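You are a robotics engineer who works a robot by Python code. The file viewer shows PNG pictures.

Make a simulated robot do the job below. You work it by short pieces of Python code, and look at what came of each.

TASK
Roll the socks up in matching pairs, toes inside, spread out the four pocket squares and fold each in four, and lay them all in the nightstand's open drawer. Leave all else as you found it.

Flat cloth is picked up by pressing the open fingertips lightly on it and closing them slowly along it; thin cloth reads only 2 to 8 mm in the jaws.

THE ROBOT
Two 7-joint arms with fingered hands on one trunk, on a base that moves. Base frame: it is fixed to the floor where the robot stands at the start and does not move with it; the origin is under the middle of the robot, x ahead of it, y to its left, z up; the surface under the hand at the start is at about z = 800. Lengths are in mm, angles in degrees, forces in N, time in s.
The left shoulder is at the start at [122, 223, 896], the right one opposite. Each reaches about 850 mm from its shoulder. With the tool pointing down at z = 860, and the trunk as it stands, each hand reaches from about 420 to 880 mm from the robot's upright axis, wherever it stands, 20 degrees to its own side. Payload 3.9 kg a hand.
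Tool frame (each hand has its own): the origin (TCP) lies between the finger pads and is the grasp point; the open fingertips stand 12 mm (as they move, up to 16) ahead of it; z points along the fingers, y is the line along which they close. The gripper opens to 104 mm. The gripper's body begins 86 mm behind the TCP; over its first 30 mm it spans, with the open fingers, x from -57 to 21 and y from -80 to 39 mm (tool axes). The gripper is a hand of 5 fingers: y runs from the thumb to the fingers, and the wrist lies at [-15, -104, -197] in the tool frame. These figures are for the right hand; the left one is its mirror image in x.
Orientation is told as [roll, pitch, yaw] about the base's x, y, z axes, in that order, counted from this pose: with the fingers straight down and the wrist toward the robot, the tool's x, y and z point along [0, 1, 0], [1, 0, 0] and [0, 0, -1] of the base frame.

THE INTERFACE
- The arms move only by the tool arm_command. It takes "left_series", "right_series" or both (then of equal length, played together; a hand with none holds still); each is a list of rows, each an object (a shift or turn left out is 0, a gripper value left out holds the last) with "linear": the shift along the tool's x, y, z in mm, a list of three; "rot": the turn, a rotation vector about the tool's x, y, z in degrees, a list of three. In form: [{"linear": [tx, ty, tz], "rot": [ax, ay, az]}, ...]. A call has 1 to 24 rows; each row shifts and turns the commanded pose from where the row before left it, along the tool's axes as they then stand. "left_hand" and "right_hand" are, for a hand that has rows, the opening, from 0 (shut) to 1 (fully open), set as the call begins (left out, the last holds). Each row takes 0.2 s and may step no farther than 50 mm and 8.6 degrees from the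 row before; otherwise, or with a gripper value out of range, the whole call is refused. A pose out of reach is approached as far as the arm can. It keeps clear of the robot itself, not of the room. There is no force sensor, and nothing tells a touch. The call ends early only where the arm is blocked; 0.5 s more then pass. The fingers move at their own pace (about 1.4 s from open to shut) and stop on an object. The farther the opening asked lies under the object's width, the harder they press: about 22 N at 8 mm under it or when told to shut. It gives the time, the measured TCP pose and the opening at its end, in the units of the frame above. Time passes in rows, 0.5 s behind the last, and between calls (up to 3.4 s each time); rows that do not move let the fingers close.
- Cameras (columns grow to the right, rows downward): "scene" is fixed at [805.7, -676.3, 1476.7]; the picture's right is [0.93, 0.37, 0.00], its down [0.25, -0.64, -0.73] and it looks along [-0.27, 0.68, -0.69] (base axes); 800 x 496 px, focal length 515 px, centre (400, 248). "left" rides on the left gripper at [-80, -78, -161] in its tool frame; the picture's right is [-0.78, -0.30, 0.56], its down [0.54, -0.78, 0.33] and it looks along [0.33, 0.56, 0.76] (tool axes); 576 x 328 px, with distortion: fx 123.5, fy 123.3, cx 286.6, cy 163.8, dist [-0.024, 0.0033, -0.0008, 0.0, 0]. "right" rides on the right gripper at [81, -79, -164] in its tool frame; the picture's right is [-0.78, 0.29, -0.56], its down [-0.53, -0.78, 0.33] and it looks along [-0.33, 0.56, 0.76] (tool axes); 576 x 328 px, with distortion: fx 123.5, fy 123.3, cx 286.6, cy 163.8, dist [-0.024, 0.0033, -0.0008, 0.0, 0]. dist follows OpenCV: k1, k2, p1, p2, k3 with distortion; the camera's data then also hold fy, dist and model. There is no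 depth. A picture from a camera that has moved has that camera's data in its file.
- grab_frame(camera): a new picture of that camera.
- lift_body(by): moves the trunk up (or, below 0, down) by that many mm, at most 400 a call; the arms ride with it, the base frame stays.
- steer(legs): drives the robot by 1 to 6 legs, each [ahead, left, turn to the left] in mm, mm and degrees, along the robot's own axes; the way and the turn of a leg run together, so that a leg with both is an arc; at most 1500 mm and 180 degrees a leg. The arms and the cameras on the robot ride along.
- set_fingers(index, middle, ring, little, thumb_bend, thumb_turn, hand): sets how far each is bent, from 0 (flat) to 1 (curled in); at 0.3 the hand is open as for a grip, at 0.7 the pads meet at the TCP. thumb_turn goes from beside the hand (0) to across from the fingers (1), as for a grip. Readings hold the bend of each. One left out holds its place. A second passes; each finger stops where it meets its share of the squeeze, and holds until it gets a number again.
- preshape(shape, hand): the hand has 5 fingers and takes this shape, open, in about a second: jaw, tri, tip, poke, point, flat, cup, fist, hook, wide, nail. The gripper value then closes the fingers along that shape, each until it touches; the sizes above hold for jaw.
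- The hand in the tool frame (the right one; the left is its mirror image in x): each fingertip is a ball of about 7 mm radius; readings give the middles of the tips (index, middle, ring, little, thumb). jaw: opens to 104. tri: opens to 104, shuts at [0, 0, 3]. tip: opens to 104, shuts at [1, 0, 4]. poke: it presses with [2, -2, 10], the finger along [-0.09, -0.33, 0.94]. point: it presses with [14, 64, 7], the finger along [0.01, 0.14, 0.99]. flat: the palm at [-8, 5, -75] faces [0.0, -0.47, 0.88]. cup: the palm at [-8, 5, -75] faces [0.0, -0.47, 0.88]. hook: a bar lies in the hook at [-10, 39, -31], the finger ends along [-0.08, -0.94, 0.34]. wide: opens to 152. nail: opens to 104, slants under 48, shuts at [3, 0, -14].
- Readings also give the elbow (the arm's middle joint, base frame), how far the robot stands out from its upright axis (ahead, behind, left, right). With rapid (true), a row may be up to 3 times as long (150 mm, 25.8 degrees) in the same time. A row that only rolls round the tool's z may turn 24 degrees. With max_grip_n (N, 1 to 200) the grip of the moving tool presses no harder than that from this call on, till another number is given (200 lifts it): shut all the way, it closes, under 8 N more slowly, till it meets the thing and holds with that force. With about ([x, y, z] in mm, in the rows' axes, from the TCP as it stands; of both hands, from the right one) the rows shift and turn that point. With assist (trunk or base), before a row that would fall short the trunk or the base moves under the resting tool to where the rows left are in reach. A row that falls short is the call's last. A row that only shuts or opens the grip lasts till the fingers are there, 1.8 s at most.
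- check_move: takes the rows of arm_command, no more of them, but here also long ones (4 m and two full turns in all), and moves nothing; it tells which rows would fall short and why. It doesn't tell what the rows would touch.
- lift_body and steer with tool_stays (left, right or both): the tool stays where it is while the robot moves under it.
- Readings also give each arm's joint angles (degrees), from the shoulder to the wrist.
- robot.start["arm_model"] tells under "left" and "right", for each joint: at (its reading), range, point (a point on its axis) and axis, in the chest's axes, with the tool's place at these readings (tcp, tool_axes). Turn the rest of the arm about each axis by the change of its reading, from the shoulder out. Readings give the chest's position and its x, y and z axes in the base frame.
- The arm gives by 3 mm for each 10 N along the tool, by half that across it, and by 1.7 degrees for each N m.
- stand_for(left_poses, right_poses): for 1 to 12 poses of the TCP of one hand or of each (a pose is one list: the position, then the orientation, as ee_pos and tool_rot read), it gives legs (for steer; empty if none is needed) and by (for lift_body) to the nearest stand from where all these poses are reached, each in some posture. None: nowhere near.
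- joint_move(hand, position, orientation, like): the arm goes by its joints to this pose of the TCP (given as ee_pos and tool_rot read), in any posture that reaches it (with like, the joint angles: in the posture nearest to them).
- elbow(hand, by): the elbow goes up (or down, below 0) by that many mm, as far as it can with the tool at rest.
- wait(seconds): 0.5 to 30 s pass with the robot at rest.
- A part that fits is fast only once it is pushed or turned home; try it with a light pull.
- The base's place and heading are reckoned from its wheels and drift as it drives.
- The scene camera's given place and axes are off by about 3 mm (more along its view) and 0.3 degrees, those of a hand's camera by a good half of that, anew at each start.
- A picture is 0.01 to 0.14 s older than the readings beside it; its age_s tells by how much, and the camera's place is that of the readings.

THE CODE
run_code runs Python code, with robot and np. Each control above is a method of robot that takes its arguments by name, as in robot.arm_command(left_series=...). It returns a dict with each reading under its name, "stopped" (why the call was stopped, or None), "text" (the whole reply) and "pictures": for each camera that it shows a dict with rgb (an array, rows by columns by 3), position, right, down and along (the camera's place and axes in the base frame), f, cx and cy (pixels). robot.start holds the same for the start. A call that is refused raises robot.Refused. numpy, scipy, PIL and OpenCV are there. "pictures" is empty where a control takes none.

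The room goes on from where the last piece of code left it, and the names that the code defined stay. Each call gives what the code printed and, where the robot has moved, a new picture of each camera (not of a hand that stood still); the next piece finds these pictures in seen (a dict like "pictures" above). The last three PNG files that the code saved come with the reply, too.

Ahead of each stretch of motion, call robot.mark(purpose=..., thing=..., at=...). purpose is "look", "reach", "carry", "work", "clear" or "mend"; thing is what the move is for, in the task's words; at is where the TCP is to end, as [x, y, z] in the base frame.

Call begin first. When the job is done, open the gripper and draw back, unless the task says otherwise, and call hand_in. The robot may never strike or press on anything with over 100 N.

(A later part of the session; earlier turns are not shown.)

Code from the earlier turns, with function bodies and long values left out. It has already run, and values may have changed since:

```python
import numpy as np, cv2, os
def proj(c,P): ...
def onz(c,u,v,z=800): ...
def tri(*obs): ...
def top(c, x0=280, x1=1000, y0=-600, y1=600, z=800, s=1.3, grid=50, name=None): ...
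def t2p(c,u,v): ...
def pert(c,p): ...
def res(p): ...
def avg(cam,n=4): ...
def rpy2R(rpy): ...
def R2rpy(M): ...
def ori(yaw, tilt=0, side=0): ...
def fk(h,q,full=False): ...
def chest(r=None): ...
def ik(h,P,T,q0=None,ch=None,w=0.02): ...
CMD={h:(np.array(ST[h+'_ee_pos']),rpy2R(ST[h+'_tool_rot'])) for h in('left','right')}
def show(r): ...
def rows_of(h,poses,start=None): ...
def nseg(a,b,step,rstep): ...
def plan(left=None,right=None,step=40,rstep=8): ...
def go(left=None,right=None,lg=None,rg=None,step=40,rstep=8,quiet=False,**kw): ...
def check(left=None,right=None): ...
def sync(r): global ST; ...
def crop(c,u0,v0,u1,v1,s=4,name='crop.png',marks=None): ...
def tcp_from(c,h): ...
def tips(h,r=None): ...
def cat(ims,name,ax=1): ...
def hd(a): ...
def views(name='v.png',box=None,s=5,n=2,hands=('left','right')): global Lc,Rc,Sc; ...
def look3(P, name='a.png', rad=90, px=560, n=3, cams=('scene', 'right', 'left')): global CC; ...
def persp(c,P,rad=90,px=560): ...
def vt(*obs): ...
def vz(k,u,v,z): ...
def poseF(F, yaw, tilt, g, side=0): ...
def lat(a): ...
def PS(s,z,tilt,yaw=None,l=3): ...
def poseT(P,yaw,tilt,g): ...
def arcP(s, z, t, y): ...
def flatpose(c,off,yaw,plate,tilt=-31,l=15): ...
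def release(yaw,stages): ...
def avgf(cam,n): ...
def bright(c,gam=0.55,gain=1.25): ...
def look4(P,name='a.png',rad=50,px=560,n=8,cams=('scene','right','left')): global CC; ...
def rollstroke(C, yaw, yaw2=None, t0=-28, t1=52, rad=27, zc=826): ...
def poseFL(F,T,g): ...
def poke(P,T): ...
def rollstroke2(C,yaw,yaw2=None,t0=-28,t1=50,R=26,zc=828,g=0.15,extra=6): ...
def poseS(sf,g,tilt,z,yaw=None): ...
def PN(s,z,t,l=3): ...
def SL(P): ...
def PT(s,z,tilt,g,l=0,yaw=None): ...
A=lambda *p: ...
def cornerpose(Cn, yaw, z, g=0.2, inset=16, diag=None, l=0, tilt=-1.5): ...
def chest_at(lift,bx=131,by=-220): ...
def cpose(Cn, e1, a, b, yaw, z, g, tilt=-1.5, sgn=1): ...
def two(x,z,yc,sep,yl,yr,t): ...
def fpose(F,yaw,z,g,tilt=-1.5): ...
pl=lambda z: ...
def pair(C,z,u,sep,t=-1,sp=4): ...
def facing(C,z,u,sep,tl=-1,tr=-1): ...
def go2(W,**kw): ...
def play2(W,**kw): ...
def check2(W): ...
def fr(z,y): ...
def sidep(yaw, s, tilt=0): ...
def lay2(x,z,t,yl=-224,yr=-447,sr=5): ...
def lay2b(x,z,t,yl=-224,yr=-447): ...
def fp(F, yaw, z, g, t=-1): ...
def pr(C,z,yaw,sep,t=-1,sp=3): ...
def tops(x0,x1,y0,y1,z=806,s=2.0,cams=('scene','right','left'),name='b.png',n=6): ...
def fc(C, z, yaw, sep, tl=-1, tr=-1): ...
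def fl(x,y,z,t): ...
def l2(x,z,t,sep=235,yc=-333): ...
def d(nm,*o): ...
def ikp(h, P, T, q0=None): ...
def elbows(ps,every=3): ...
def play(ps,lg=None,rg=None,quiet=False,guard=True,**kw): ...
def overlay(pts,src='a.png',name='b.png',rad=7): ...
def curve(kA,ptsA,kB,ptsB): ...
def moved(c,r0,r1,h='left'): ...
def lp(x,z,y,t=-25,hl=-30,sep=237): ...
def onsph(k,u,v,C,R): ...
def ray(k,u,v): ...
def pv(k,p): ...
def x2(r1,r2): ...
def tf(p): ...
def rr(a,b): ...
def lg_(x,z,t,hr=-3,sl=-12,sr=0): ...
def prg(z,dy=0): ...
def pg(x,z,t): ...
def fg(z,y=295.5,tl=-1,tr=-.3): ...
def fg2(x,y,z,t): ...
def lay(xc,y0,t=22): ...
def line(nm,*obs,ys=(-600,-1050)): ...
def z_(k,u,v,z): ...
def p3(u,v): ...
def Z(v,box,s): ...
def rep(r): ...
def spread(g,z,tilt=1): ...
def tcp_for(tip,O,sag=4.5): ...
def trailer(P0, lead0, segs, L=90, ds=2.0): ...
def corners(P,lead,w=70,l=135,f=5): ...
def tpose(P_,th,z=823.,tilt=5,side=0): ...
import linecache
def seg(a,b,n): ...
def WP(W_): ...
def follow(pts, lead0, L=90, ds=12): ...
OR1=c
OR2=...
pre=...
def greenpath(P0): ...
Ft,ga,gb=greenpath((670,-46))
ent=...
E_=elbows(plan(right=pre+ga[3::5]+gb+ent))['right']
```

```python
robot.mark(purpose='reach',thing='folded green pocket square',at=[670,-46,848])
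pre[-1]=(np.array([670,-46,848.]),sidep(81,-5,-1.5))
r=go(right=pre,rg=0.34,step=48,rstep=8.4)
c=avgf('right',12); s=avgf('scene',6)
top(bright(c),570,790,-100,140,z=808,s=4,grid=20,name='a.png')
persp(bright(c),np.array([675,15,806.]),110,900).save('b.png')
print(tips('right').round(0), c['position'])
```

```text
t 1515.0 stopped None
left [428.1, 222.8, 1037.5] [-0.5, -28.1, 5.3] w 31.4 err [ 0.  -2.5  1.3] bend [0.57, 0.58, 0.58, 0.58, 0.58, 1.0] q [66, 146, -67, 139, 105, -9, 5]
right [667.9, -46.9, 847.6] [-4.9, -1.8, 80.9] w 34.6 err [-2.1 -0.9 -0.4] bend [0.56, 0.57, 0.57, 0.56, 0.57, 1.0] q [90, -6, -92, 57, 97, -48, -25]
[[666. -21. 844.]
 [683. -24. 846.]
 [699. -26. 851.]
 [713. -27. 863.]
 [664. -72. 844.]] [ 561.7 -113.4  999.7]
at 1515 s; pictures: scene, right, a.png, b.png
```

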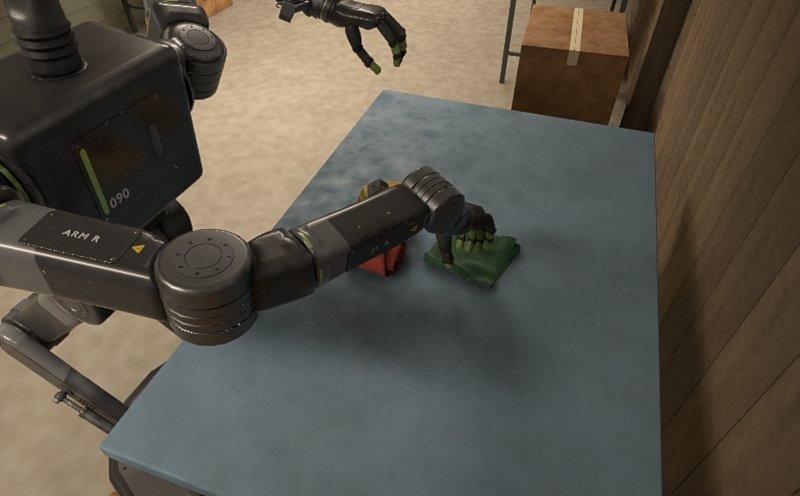

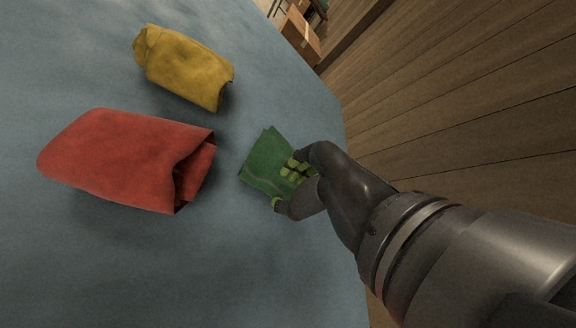

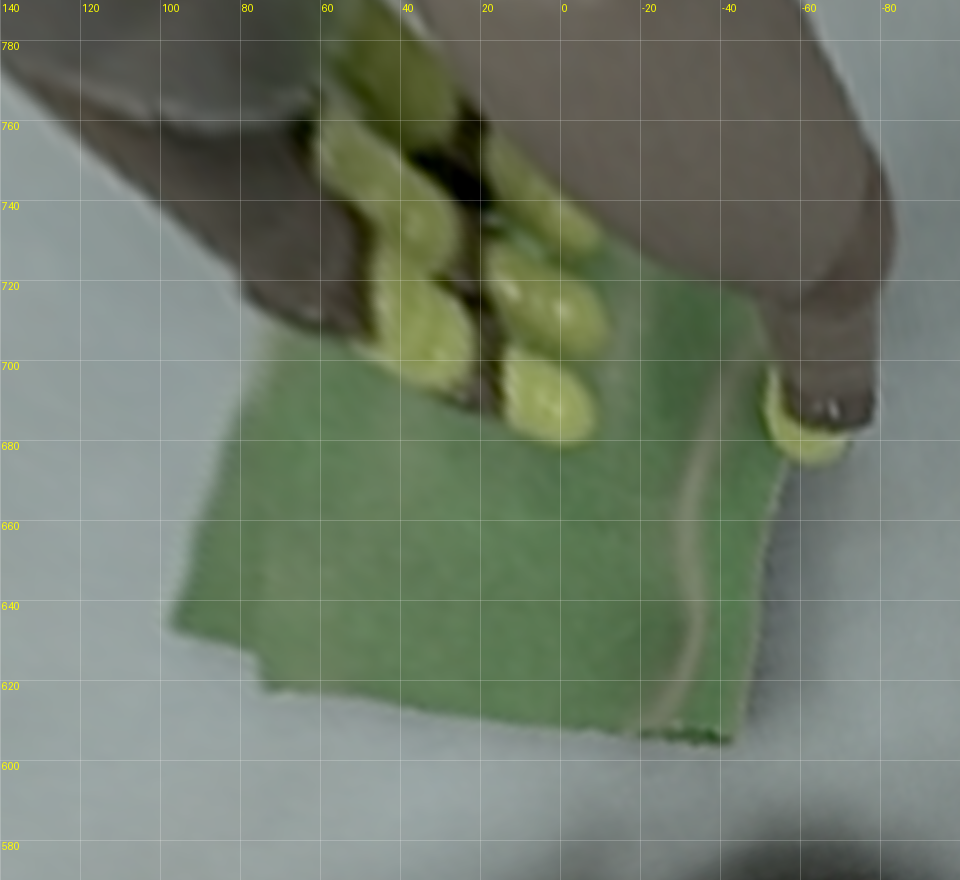

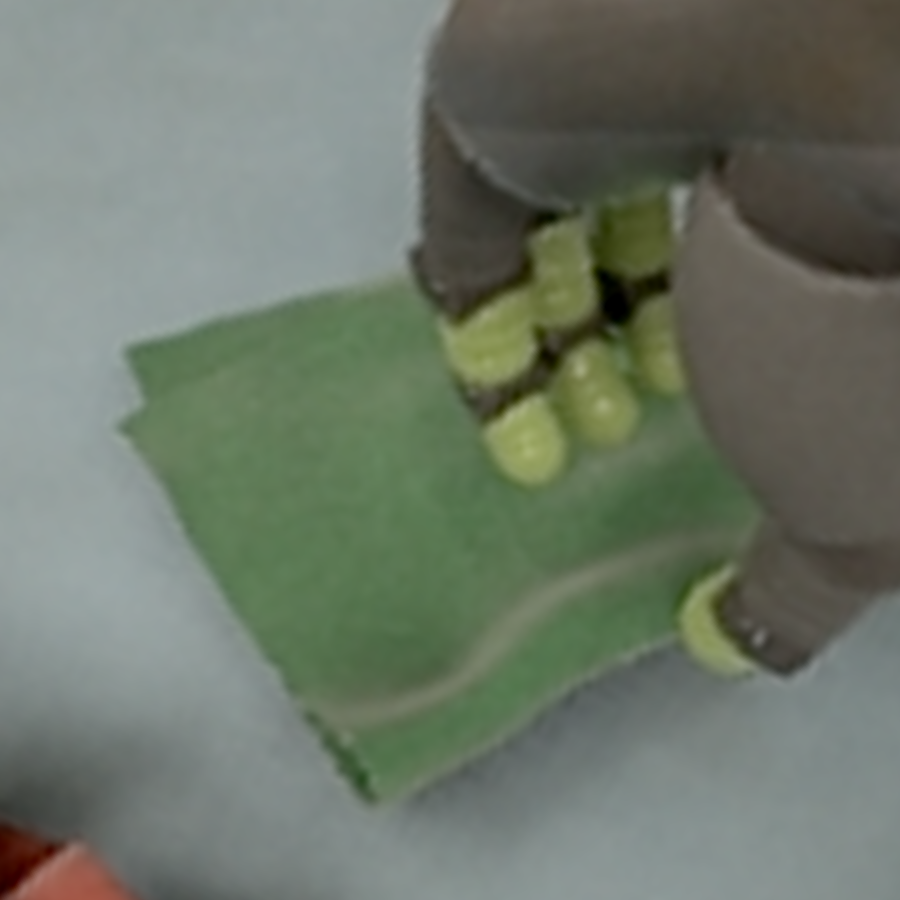

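```python
O=sidep(81,-3,-1.5); P=np.array([673,-51,812.8])
robot.mark(purpose='reach',thing='folded green pocket square',at=P.tolist())
r=play(dict(right=[(P+[0,0,22],O),(P+[0,0,12],O),(P+[0,0,5],O),(P,O)]),quiet=True); rep(r)
r=play(dict(right=[(P,O)]*6),rg=0,max_grip_n=7,quiet=True); rep(r)
Ft=follow([(672,-54,823,-3,-3),(654,-155,823,-2,-4),(602,-260,823,0,-5),(523,-352,823,0,-5),(481,-440,823,0,-6),(476,-520,823,0,-7),(481,-562,822,0,-8)],-99,ds=17)
ga=[(p[:3],sidep(th+180,p[3],p[4])) for p,th in Ft]
print([round(t) for p,t in Ft])
robot.mark(purpose='carry',thing='folded green pocket square',at=ga[6][0].round(0).tolist())
r=play(dict(right=[(P+[0,0,4],O),(P+[-1,-2,8],sidep(81,-3,-2))]+ga[:7]))
look4(CMD['right'][0]+[10,60,-12],'a.png',rad=130,px=750,n=6,cams=('scene','right'))
```

```text
cmd z 812.8 told [670.9, -51.5, 813.3] [-2.7, -1.8, 81.1] dz 0.5 tipz [4.0, 3.8, -0.2, -11.2, 3.0] tipy [25.3, 25.3, 25.7, 26.9, -25.1] None
cmd z 812.8 told [670.7, -51.3, 814.5] [-2.8, -1.9, 81.1] dz 1.7 tipz [4.7, 3.8, 0.0, -12.1, 3.2] tipy [3.5, 1.6, 0.9, 1.7, -11.2] None
[-99, -99, -99, -99, -99, -100, -102, -103, -105, -107, -109, -111, -114, -116, -119, -121, -123, -125, -126, -126, -126, -125, -124, -122, -120, -117, -114, -111, -108, -104, -101, -98, -95]
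t 1520.8 stopped None
left [428.2, 222.9, 1037.3] [-0.5, -28.1, 5.3] w 31.4 err [ 0.1 -2.4  1.1] bend [0.57, 0.58, 0.58, 0.58, 0.58, 1.0] q [65, 146, -68, 139, 105, -9, 5]
right [646.5, -171.6, 822.6] [-1.3, -4.6, 78.5] w 0.0 err [-2.5 -0.9 -0.4] bend [0.7, 0.71, 0.72, 0.72, 0.7, 1.0] q [87, 18, -93, 81, 96, -43, -22]
at 1521 s; pictures: scene, right, a.png
```

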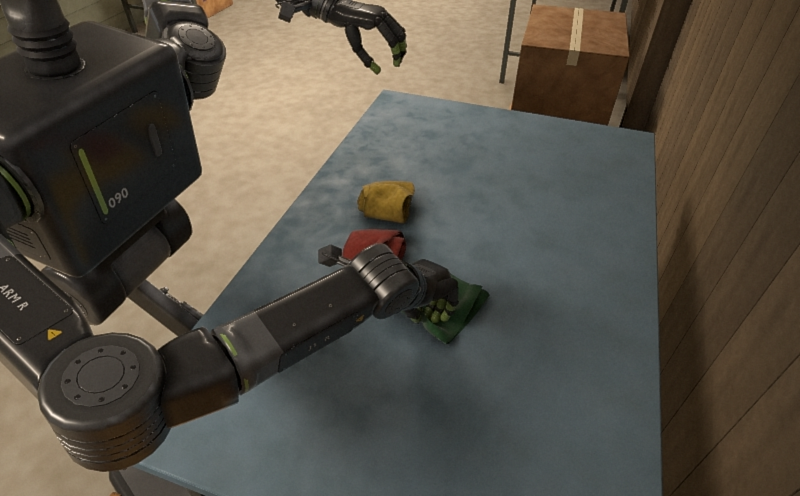

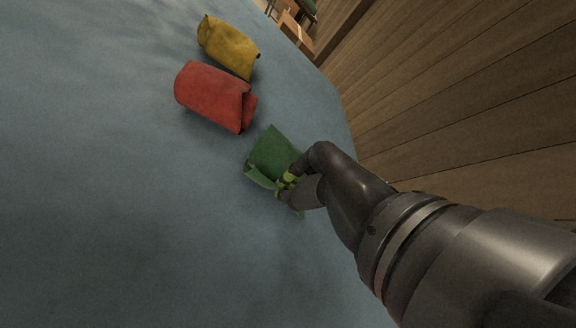

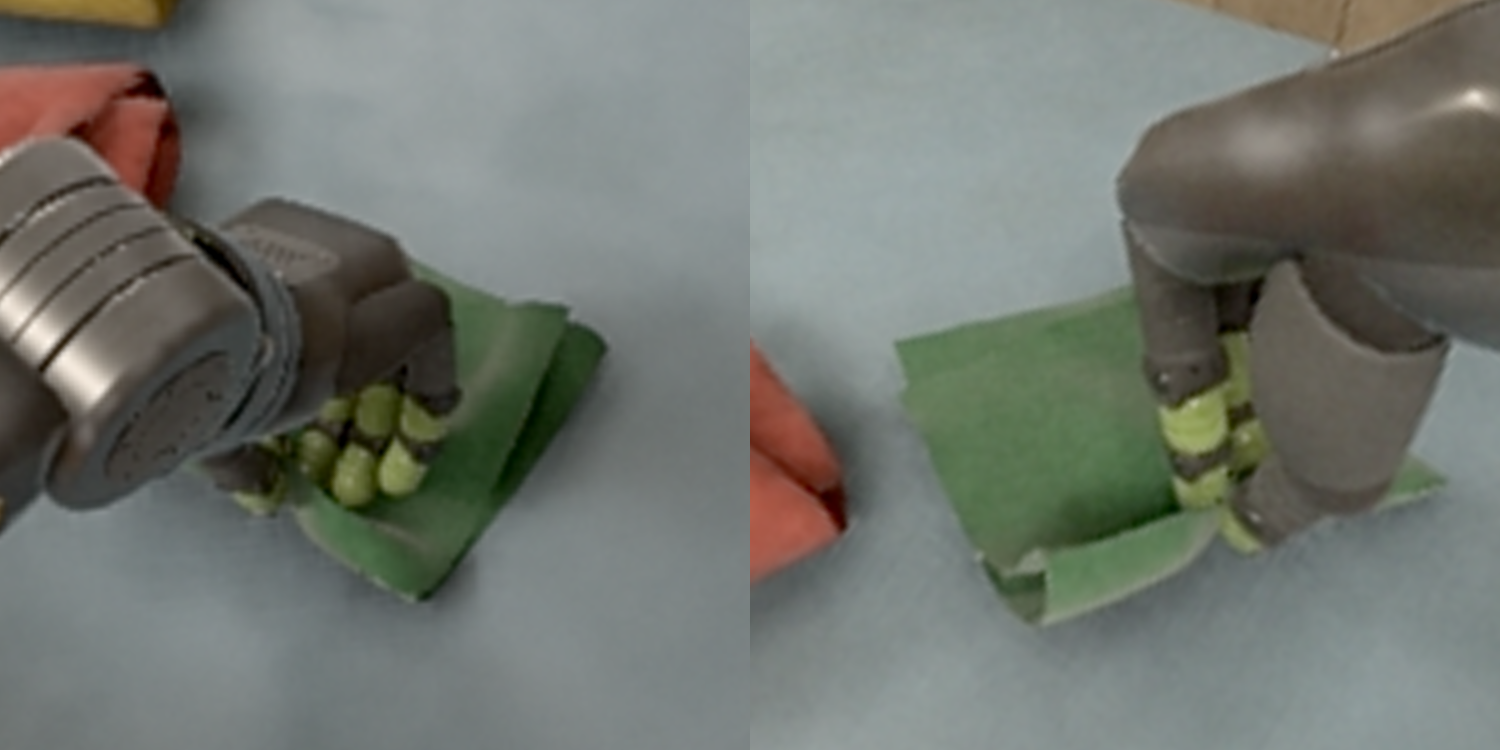

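```python
gb=WP([(483,-583,818,87,0,-9),(484,-605,810,90,0,-10)])
robot.mark(purpose='carry',thing='folded green pocket square',at=[484,-605,810])
r_=check(right=ga[8::3]+gb)
if 'every row' in r_['text']:
    r=play(dict(right=ga[7:]+seg(ga[-1],gb[0],1)+seg(gb[0],gb[1],2)))
    c=avgf('right',10)
    persp(bright(c),np.array([484,-545,790.]),130,900).save('a.png')
```

```text
every row is in reach
right fingertips at the last pose, as now bent (base frame): [[476.0, -603.0, 803.0], [493.0, -604.0, 803.0], [509.0, -606.0, 806.0], [525.0, -606.0, 819.0], [482.0, -616.0, 801.0]]
t 1528.1 stopped None
left [427.1, 221.3, 1037.8] [-0.4, -28.1, 5.2] w 31.4 err [-1.  -4.   1.6] bend [0.57, 0.58, 0.58, 0.58, 0.58, 1.0] q [66, 146, -68, 139, 105, -9, 5]
right [482.5, -606.6, 806.0] [-0.1, -10.5, 90.0] w 0.0 err [-1.5 -1.6 -4. ] bend [0.7, 0.71, 0.72, 0.72, 0.7, 1.0] q [88, 84, -103, 97, 138, -67, -97]
at 1529 s; pictures: scene, right, a.png
```

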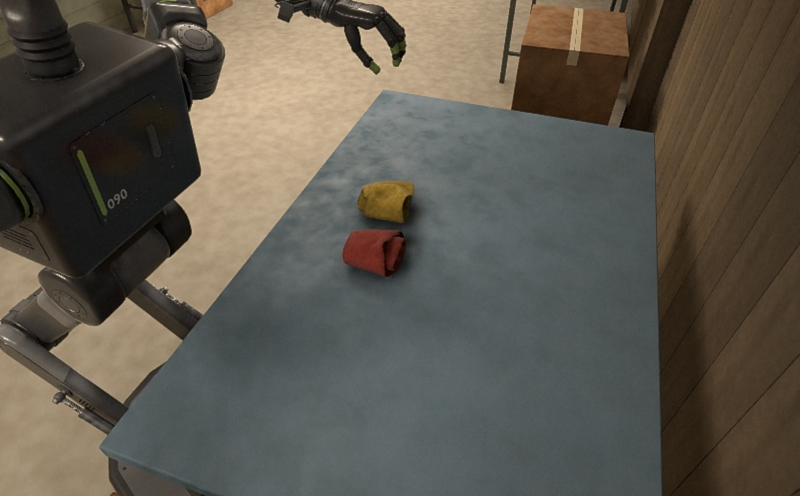

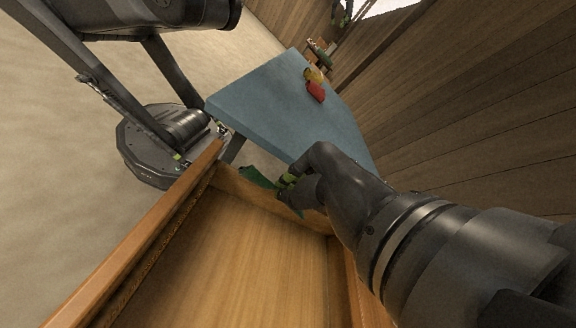

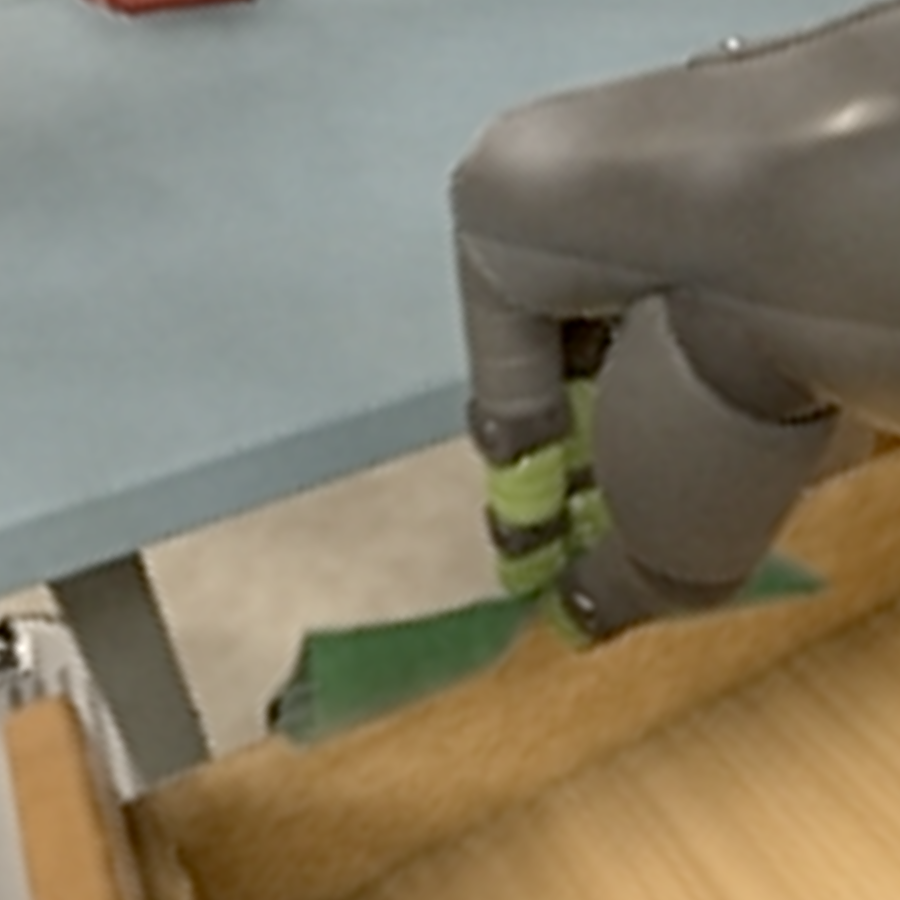

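```python
robot.mark(purpose='carry',thing='folded green pocket square',at=[484,-680,760])
wp=WP([(484,-630,796,91,0,-10),(484,-656,778,92,0,-10),(484,-680,762,92,0,-10)])
r=go(right=wp,step=13,rstep=5)
c=avgf('right',10)
persp(bright(c),np.array([484,-630,745.]),120,900).save('a.png')
```

```text
t 1532.1 stopped None
left [427.1, 221.2, 1038.3] [-0.4, -28.2, 5.2] w 31.4 err [-1.  -4.1  2.1] bend [0.57, 0.58, 0.58, 0.58, 0.58, 1.0] q [66, 146, -68, 139, 105, -9, 5]
right [482.0, -680.6, 757.9] [0.0, -10.5, 92.0] w 0.0 err [-2.  -0.6 -4.1] bend [0.7, 0.71, 0.72, 0.72, 0.7, 1.0] q [81, 80, -103, 78, 143, -75, -114]
at 1532 s; pictures: scene, right, a.png
```

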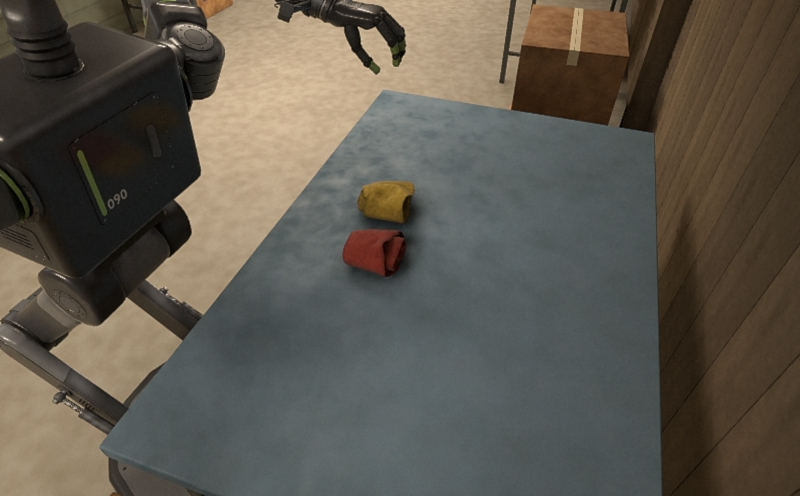

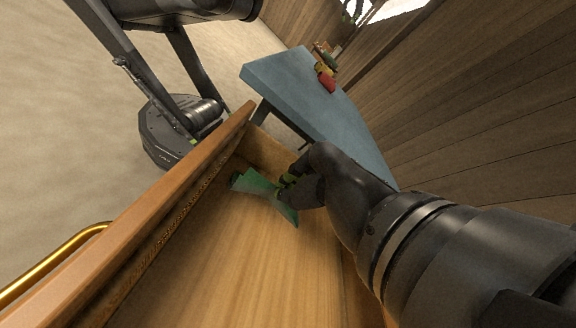

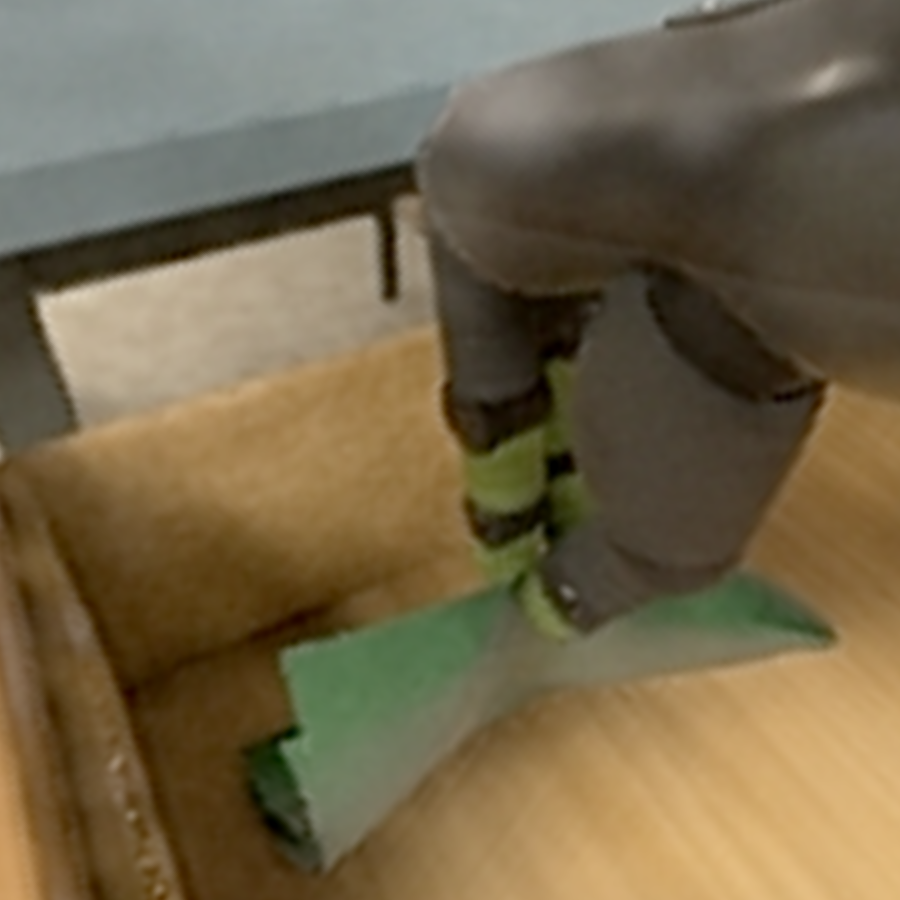

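```python
robot.mark(purpose='carry',thing='folded green pocket square',at=[486,-862,674])
wp=WP([(484,-705,752,92,0,-10),(484,-742,735,92,0,-8),(485,-782,710,93,-1,-2),(485,-822,687,93,-3,5),(486,-862,674,93,-5,12)])
r_=check(right=wp)
if 'every row' in r_['text']:
    r=go(right=wp,step=14,rstep=5)
    c=avgf('right',12)
    persp(bright(c),np.array([484,-800,655.]),120,900).save('a.png')
    top(bright(c),380,620,-920,-680,z=650,s=3.6,grid=20,name='b.png'); print(c['position'])
```

```text
every row is in reach
right fingertips at the last pose, as now bent (base frame): [[478.0, -861.0, 664.0], [495.0, -861.0, 665.0], [511.0, -861.0, 671.0], [525.0, -856.0, 683.0], [484.0, -874.0, 667.0]]
t 1535.9 stopped None
left [427.2, 220.8, 1038.5] [-0.3, -28.2, 5.2] w 31.4 err [-0.9 -4.5  2.3] bend [0.57, 0.58, 0.58, 0.58, 0.58, 1.0] q [65, 146, -68, 139, 105, -9, 5]
right [484.1, -863.0, 668.7] [-5.1, 11.6, 92.2] w 0.0 err [-1.9 -1.  -5.3] bend [0.7, 0.71, 0.72, 0.72, 0.7, 1.0] q [70, 70, -104, 44, 139, -71, -138]
[ 390.6 -911.1  835.9]
at 1536 s; pictures: scene, right, a.png, b.png
```

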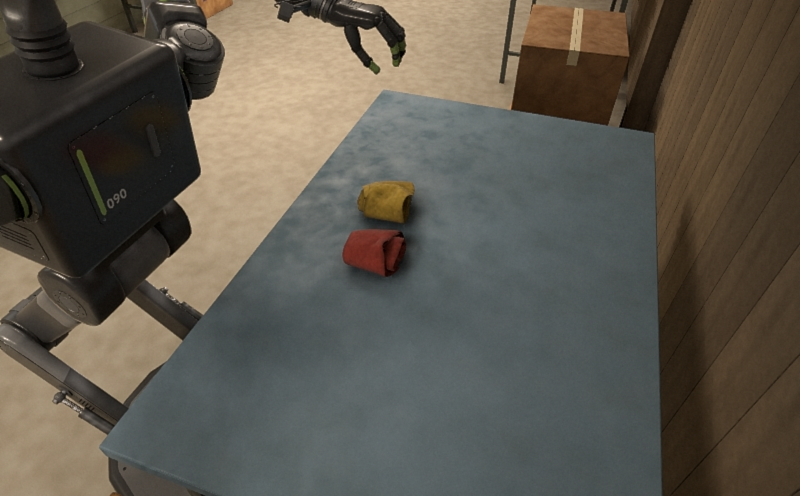

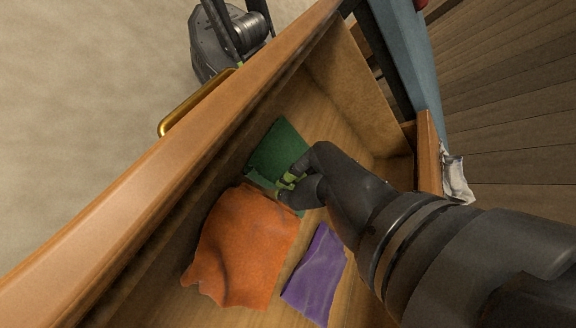

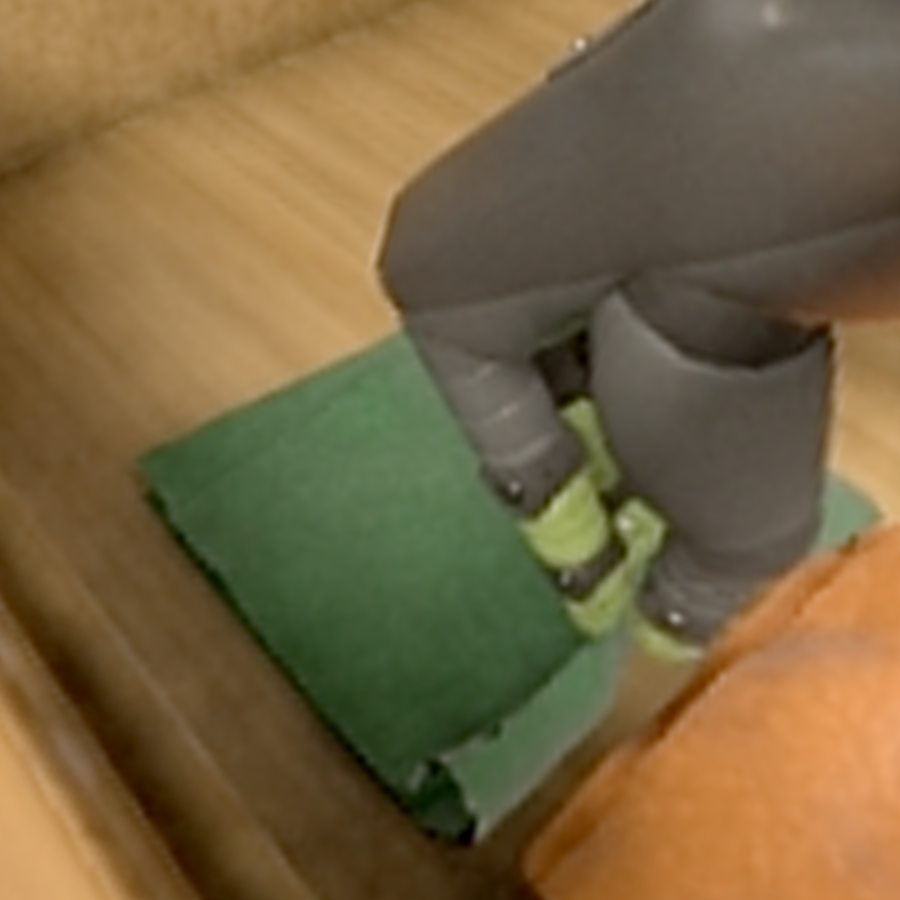

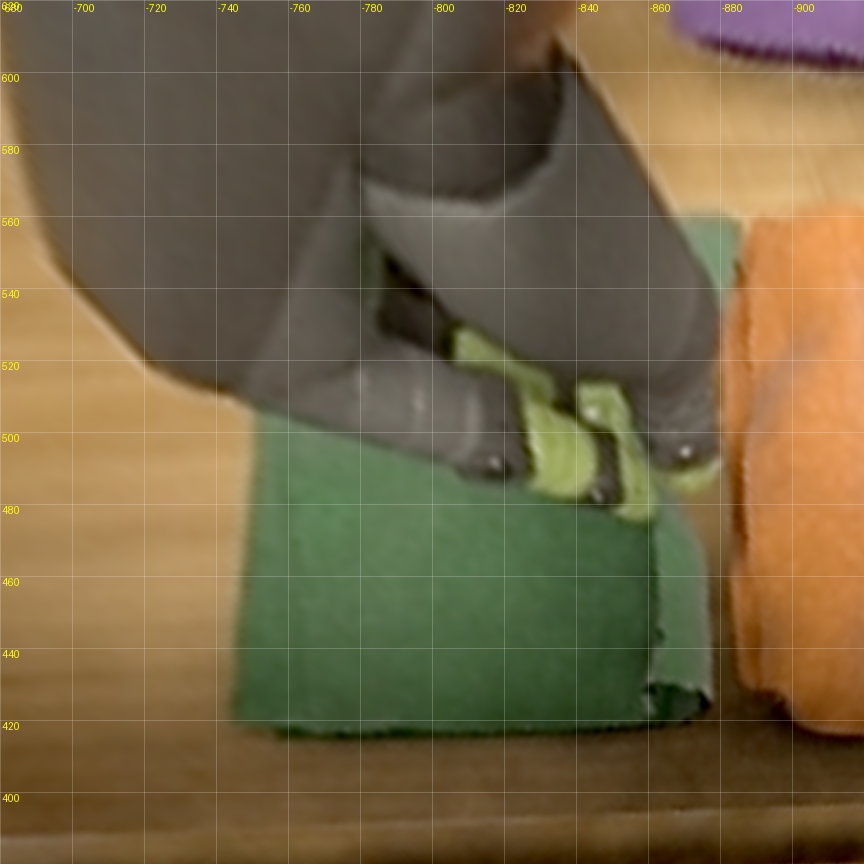

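```python
robot.mark(purpose='clear',thing='folded green pocket square',at=[500,-770,790])
P,O=CMD['right']
ps2=[(P+d_,O) for d_ in np.array([[0,-2,2],[0,-6,5],[0,-11,10],[0,-15,18],[0,-16,32],[0,-10,52.]])]+WP([(492,-835,762,90,-4,10),(500,-790,785,86,-3,6),(508,-745,800,80,-2,2)])
r_=check(right=ps2)
if 'every row' in r_['text']:
    r=play(dict(right=ps2),rg=0.27)
    c=avgf('right',14); GR1=c
    persp(bright(c),np.array([486,-815,655.]),110,900).save('a.png')
    top(bright(c),380,620,-920,-680,z=650,s=3.6,grid=20,name='b.png'); print(c['position'])
```

```text
every row is in reach
right fingertips at the last pose, as now bent (base frame): [[501.0, -743.0, 791.0], [518.0, -747.0, 791.0], [533.0, -751.0, 796.0], [549.0, -751.0, 808.0], [505.0, -757.0, 791.0]]
Traceback (most recent call last):
  File "code571", line 6, in <module>
    r=play(dict(right=ps2),rg=0.27)
  File "code322", line 16, in play
    return _play0(ps,lg,rg,quiet,**kw)
  File "code4", line 68, in play
    r=robot.arm_command(**a,**kw);ST=r;LOG.append(r)
Refused: row 7 steps farther than a row can; nothing moved
at 1536 s; pictures: scene
```

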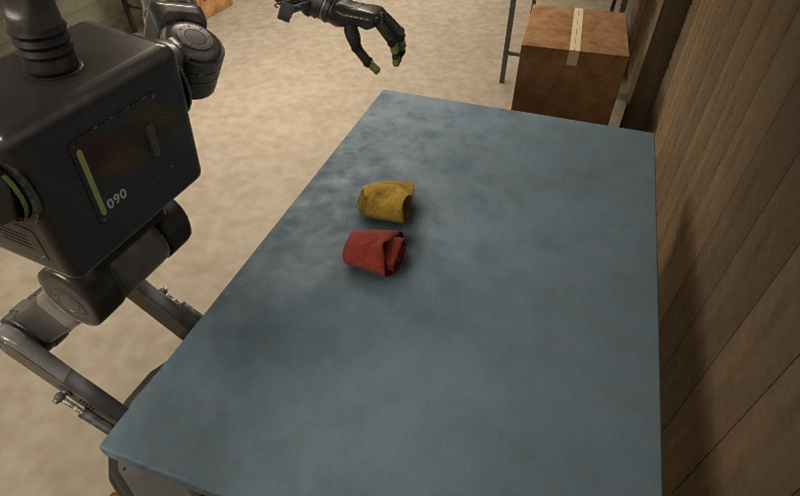

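```python
r=go(right=ps2,rg=0.27,step=40)
c=avgf('right',14); GR1=c
persp(bright(c),np.array([486,-815,655.]),110,900).save('a.png')
top(bright(c),380,620,-920,-680,z=650,s=3.6,grid=20,name='b.png'); print(c['position'])
```

```text
t 1539.0 stopped None
left [427.4, 221.1, 1038.4] [-0.3, -28.2, 5.2] w 31.4 err [-0.7 -4.2  2.2] bend [0.57, 0.58, 0.58, 0.58, 0.58, 1.0] q [65, 146, -68, 139, 105, -8, 6]
right [507.0, -746.2, 795.2] [-1.5, 1.5, 80.0] w 29.7 err [-1.  -1.2 -4.8] bend [0.6, 0.59, 0.59, 0.59, 0.59, 1.0] q [87, 84, -100, 78, 130, -72, -100]
[ 410.2 -803.8  957.9]
at 1539 s; pictures: scene, right, a.png, b.png
```

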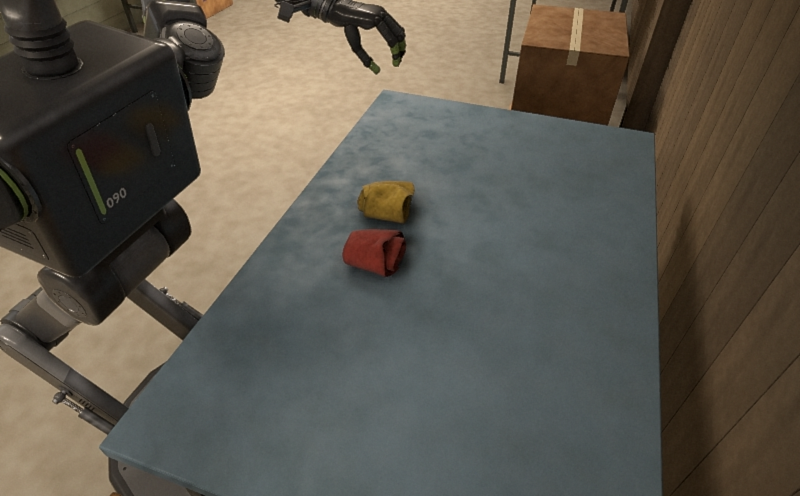

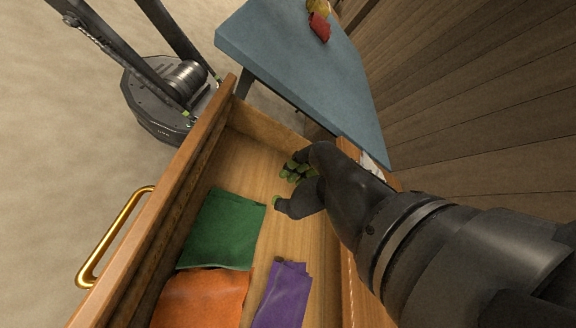

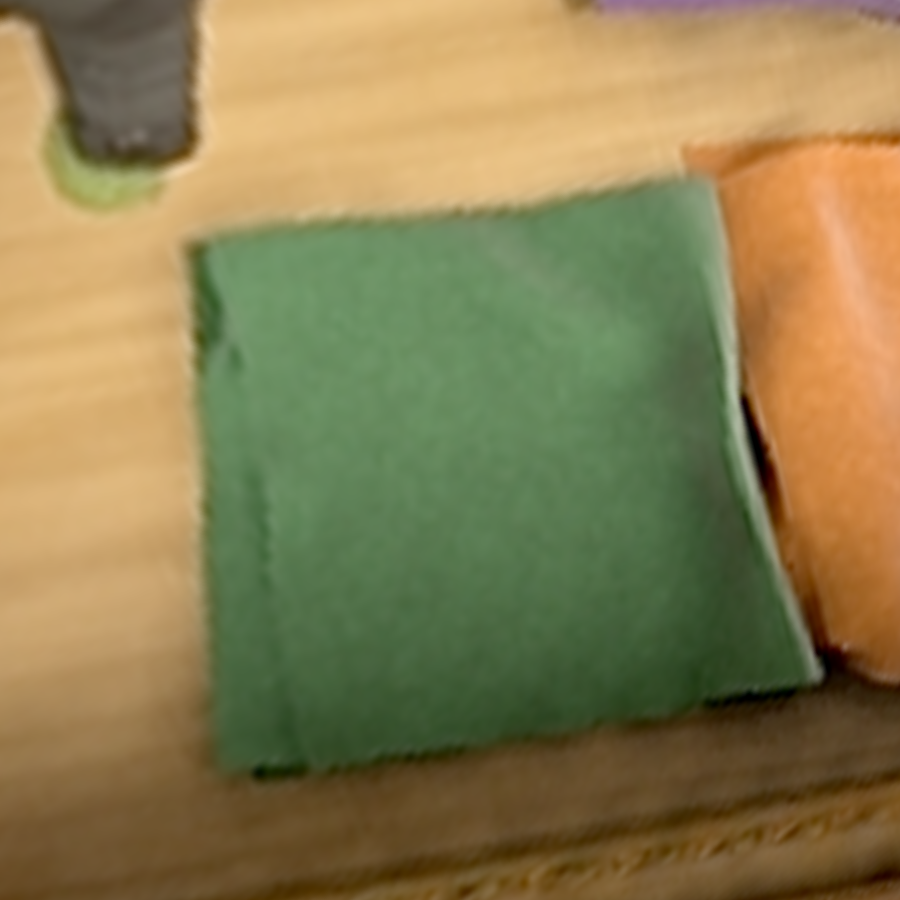

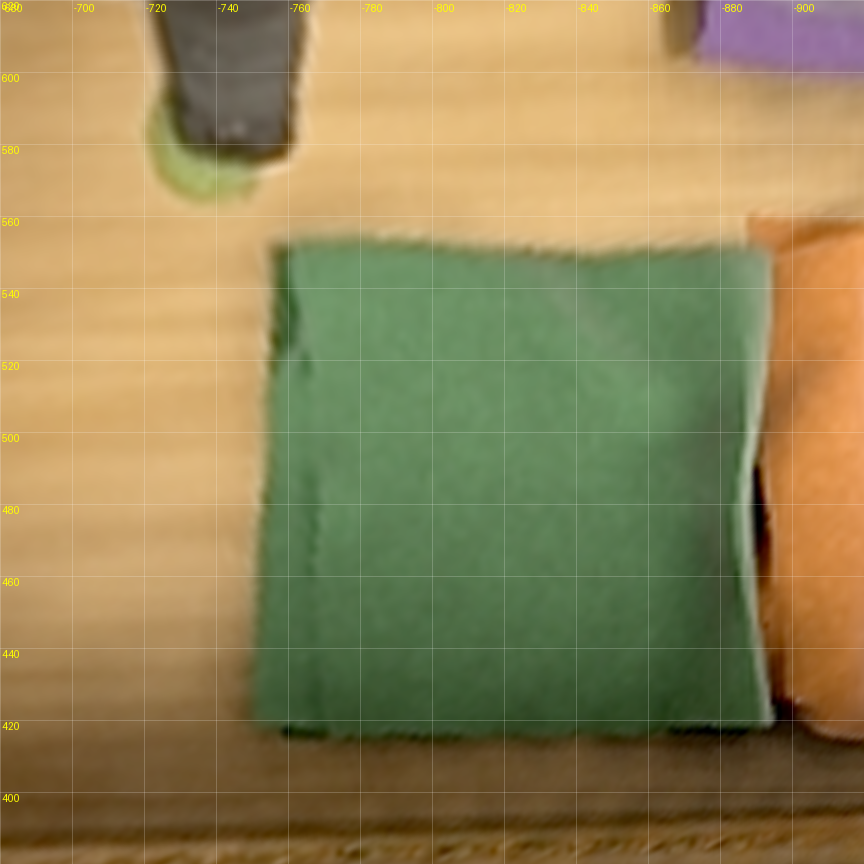

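```python
import re
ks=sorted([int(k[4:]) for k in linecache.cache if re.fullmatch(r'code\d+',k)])
print(len(ks),ks[-1])
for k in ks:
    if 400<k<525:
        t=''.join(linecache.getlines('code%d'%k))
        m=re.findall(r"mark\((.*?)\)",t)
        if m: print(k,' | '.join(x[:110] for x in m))
```

```text
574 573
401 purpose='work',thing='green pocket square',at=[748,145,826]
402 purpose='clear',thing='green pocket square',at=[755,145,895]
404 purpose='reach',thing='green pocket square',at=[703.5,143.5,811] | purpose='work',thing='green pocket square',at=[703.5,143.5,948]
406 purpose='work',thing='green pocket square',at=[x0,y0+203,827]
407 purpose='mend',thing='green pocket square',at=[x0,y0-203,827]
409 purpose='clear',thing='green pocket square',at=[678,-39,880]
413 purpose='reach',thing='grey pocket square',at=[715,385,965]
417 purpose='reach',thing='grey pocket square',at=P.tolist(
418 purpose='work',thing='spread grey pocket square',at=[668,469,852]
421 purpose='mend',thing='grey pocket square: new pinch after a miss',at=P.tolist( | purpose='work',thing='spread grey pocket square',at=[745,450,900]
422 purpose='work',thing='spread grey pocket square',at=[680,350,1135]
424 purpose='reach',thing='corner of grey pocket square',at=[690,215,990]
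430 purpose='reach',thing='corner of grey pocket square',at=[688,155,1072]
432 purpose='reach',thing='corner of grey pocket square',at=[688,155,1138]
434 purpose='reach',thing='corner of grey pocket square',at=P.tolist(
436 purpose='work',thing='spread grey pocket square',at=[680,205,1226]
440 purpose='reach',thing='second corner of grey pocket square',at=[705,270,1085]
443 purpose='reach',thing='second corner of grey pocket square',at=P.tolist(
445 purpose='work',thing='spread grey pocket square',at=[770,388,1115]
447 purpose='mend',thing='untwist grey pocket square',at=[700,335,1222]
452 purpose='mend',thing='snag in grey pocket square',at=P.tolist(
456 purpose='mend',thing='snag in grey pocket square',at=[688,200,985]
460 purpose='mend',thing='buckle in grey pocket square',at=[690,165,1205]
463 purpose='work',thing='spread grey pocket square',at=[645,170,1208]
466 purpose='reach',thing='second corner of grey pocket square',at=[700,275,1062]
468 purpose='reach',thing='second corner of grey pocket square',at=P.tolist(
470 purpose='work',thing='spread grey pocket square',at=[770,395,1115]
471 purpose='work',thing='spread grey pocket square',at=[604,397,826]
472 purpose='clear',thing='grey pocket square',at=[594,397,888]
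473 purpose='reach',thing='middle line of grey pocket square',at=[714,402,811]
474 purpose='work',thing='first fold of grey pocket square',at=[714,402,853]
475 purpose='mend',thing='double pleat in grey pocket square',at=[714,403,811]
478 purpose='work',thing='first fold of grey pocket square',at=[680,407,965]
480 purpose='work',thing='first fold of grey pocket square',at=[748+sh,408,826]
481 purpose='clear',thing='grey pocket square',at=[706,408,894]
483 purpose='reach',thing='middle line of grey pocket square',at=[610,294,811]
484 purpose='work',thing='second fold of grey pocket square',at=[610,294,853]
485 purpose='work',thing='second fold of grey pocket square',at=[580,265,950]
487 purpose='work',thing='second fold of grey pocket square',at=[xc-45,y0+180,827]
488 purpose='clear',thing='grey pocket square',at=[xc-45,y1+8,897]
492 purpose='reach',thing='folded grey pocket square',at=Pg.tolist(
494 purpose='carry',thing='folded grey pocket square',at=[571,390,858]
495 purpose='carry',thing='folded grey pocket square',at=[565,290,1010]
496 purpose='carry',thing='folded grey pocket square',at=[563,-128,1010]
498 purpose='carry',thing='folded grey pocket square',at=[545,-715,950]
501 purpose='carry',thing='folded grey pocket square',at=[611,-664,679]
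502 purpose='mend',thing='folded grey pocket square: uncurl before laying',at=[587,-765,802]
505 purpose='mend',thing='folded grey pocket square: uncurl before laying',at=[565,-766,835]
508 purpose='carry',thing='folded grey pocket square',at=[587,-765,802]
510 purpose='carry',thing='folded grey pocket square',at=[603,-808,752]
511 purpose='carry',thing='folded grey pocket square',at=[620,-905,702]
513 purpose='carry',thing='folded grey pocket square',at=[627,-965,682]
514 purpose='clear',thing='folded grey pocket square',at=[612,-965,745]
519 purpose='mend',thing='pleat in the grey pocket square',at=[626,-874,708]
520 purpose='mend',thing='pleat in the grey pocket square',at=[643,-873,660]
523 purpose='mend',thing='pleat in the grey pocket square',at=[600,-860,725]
at 1539 s; pictures: none, as the robot has not moved
```

```python
robot.mark(purpose='mend',thing='grey pocket square',at=[760,-574,845])
wp=WP([(560,-700,865,50,0,0),(670,-625,880,10,0,-2),(750,-578,858,-18,0,-2),(760,-574,845,-20,0,-1)])
r_=check(right=wp+WP([(760,-574,815,-20,0,-1),(720,-470,835,-30,0,0),(630,-200,826,-45,0,0)]))
if 'every row' in r_['text']:
    r=go(right=wp,rg=0.38,step=42,rstep=8.4)
    c=avgf('right',12)
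    top(bright(c),680,900,-740,-490,z=803,s=4,grid=20,name='a.png'); print(tips('right').round(0),c['position'])
```

```text
every row is in reach
right fingertips at the last pose, as now bent (base frame): [[647.0, -212.0, 820.0], [635.0, -224.0, 820.0], [624.0, -235.0, 823.0], [614.0, -248.0, 836.0], [613.0, -186.0, 822.0]]
t 1542.6 stopped None
left [428.2, 222.1, 1037.6] [-0.4, -28.1, 5.2] w 31.4 err [ 0.1 -3.2  1.4] bend [0.57, 0.58, 0.58, 0.58, 0.58, 1.0] q [65, 146, -68, 139, 105, -8, 6]
right [759.4, -574.8, 840.0] [0.2, -1.0, -20.0] w 39.9 err [-0.6 -0.8 -5. ] bend [0.55, 0.55, 0.55, 0.55, 0.55, 1.0] q [98, 48, -105, 83, 57, -58, 68]
[[ 787. -578.  837.]
 [ 781. -595.  837.]
 [ 775. -610.  840.]
 [ 772. -625.  853.]
 [ 734. -566.  836.]] [ 709.2 -471.7 1002.2]
at 1543 s; pictures: scene, right, a.png
```

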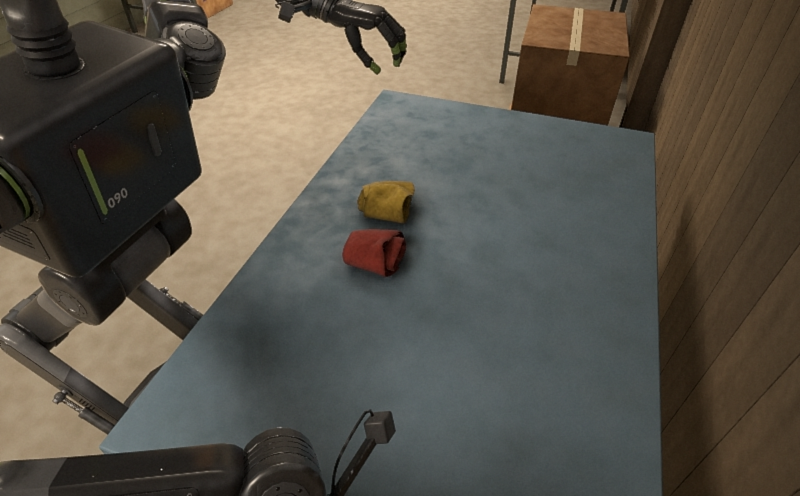

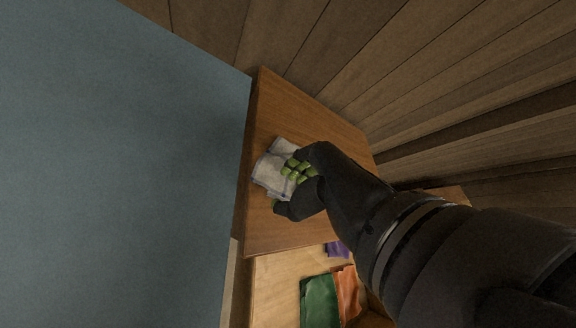

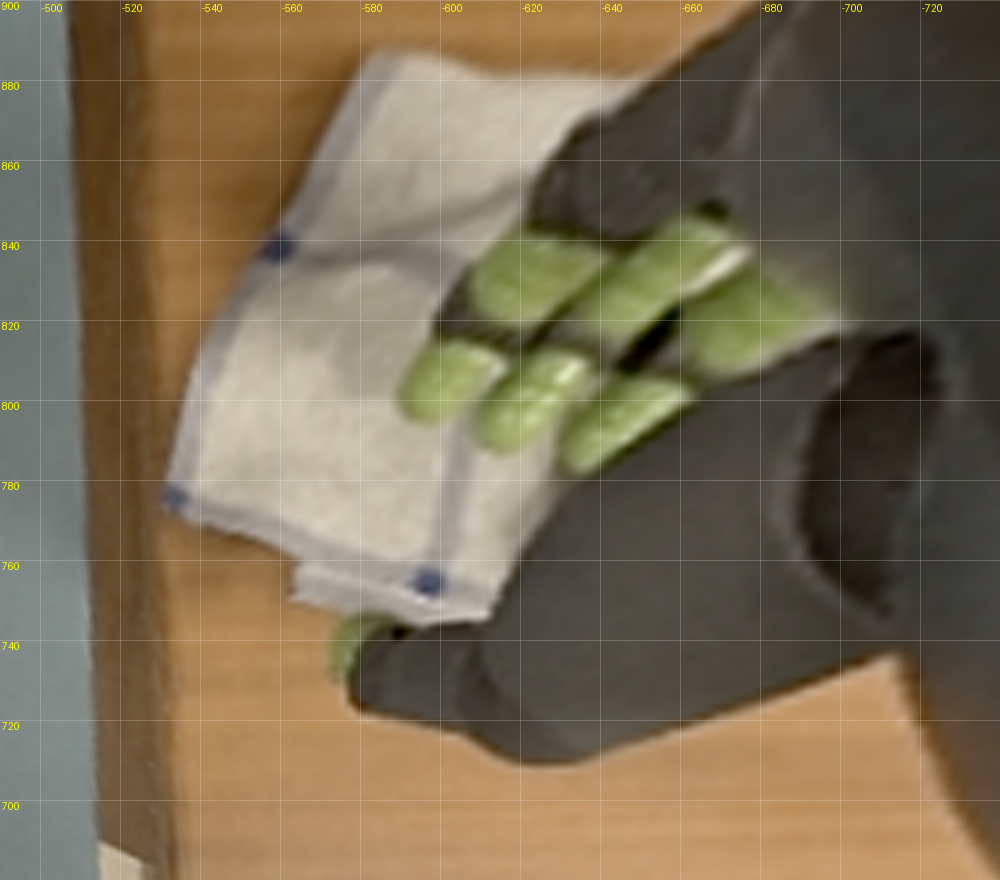

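```python
O=sidep(-20,0,-1); P=np.array([760,-576,816.])
r=play(dict(right=[(P+[0,0,16],O),(P+[0,0,7],O),(P,O)]),quiet=True); rep(r)
if r['right_ee_pos'][2]-P[2]<-4.0:
    P[2]-=2.5; r=play(dict(right=[(P,O)]),quiet=True); rep(r)
r=play(dict(right=[(P,O)]*7),rg=0,max_grip_n=7,quiet=True); rep(r)
robot.mark(purpose='mend',thing='grey pocket square',at=[738,-520,836])
r=go(right=[(P+[0,0,5],O),(P+[-2,3,12],O),(P+[-10,20,20],O),(P+[-22,56,20],sidep(-25,0,0))],step=14)
c=avgf('right',10)
top(bright(c),660,900,-700,-440,z=803,s=3.5,grid=20,name='a.png')
```

```text
cmd z 816.0 told [759.0, -577.0, 812.5] [0.6, -0.8, -19.9] dz -3.5 tipz [3.5, 2.9, 0.1, -12.8, 3.6] tipy [27.0, 25.6, 27.0, 29.4, -27.2] None
cmd z 816.0 told [758.4, -576.9, 814.0] [0.6, -0.8, -20.0] dz -2.0 tipz [3.6, 4.1, 0.0, -11.9, 4.5] tipy [3.0, 2.8, 0.7, 3.0, -9.5] None
t 1548.5 stopped None
left [428.1, 222.3, 1037.5] [-0.4, -28.1, 5.2] w 31.4 err [ 0.  -3.   1.3] bend [0.57, 0.58, 0.58, 0.58, 0.58, 1.0] q [65, 146, -68, 139, 105, -8, 6]
right [736.2, -521.3, 831.2] [0.3, 0.3, -25.1] w 0.0 err [-1.8 -1.3 -4.8] bend [0.69, 0.71, 0.71, 0.71, 0.7, 1.0] q [97, 44, -104, 90, 53, -66, 82]
at 1550 s; pictures: scene, right, a.png
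```

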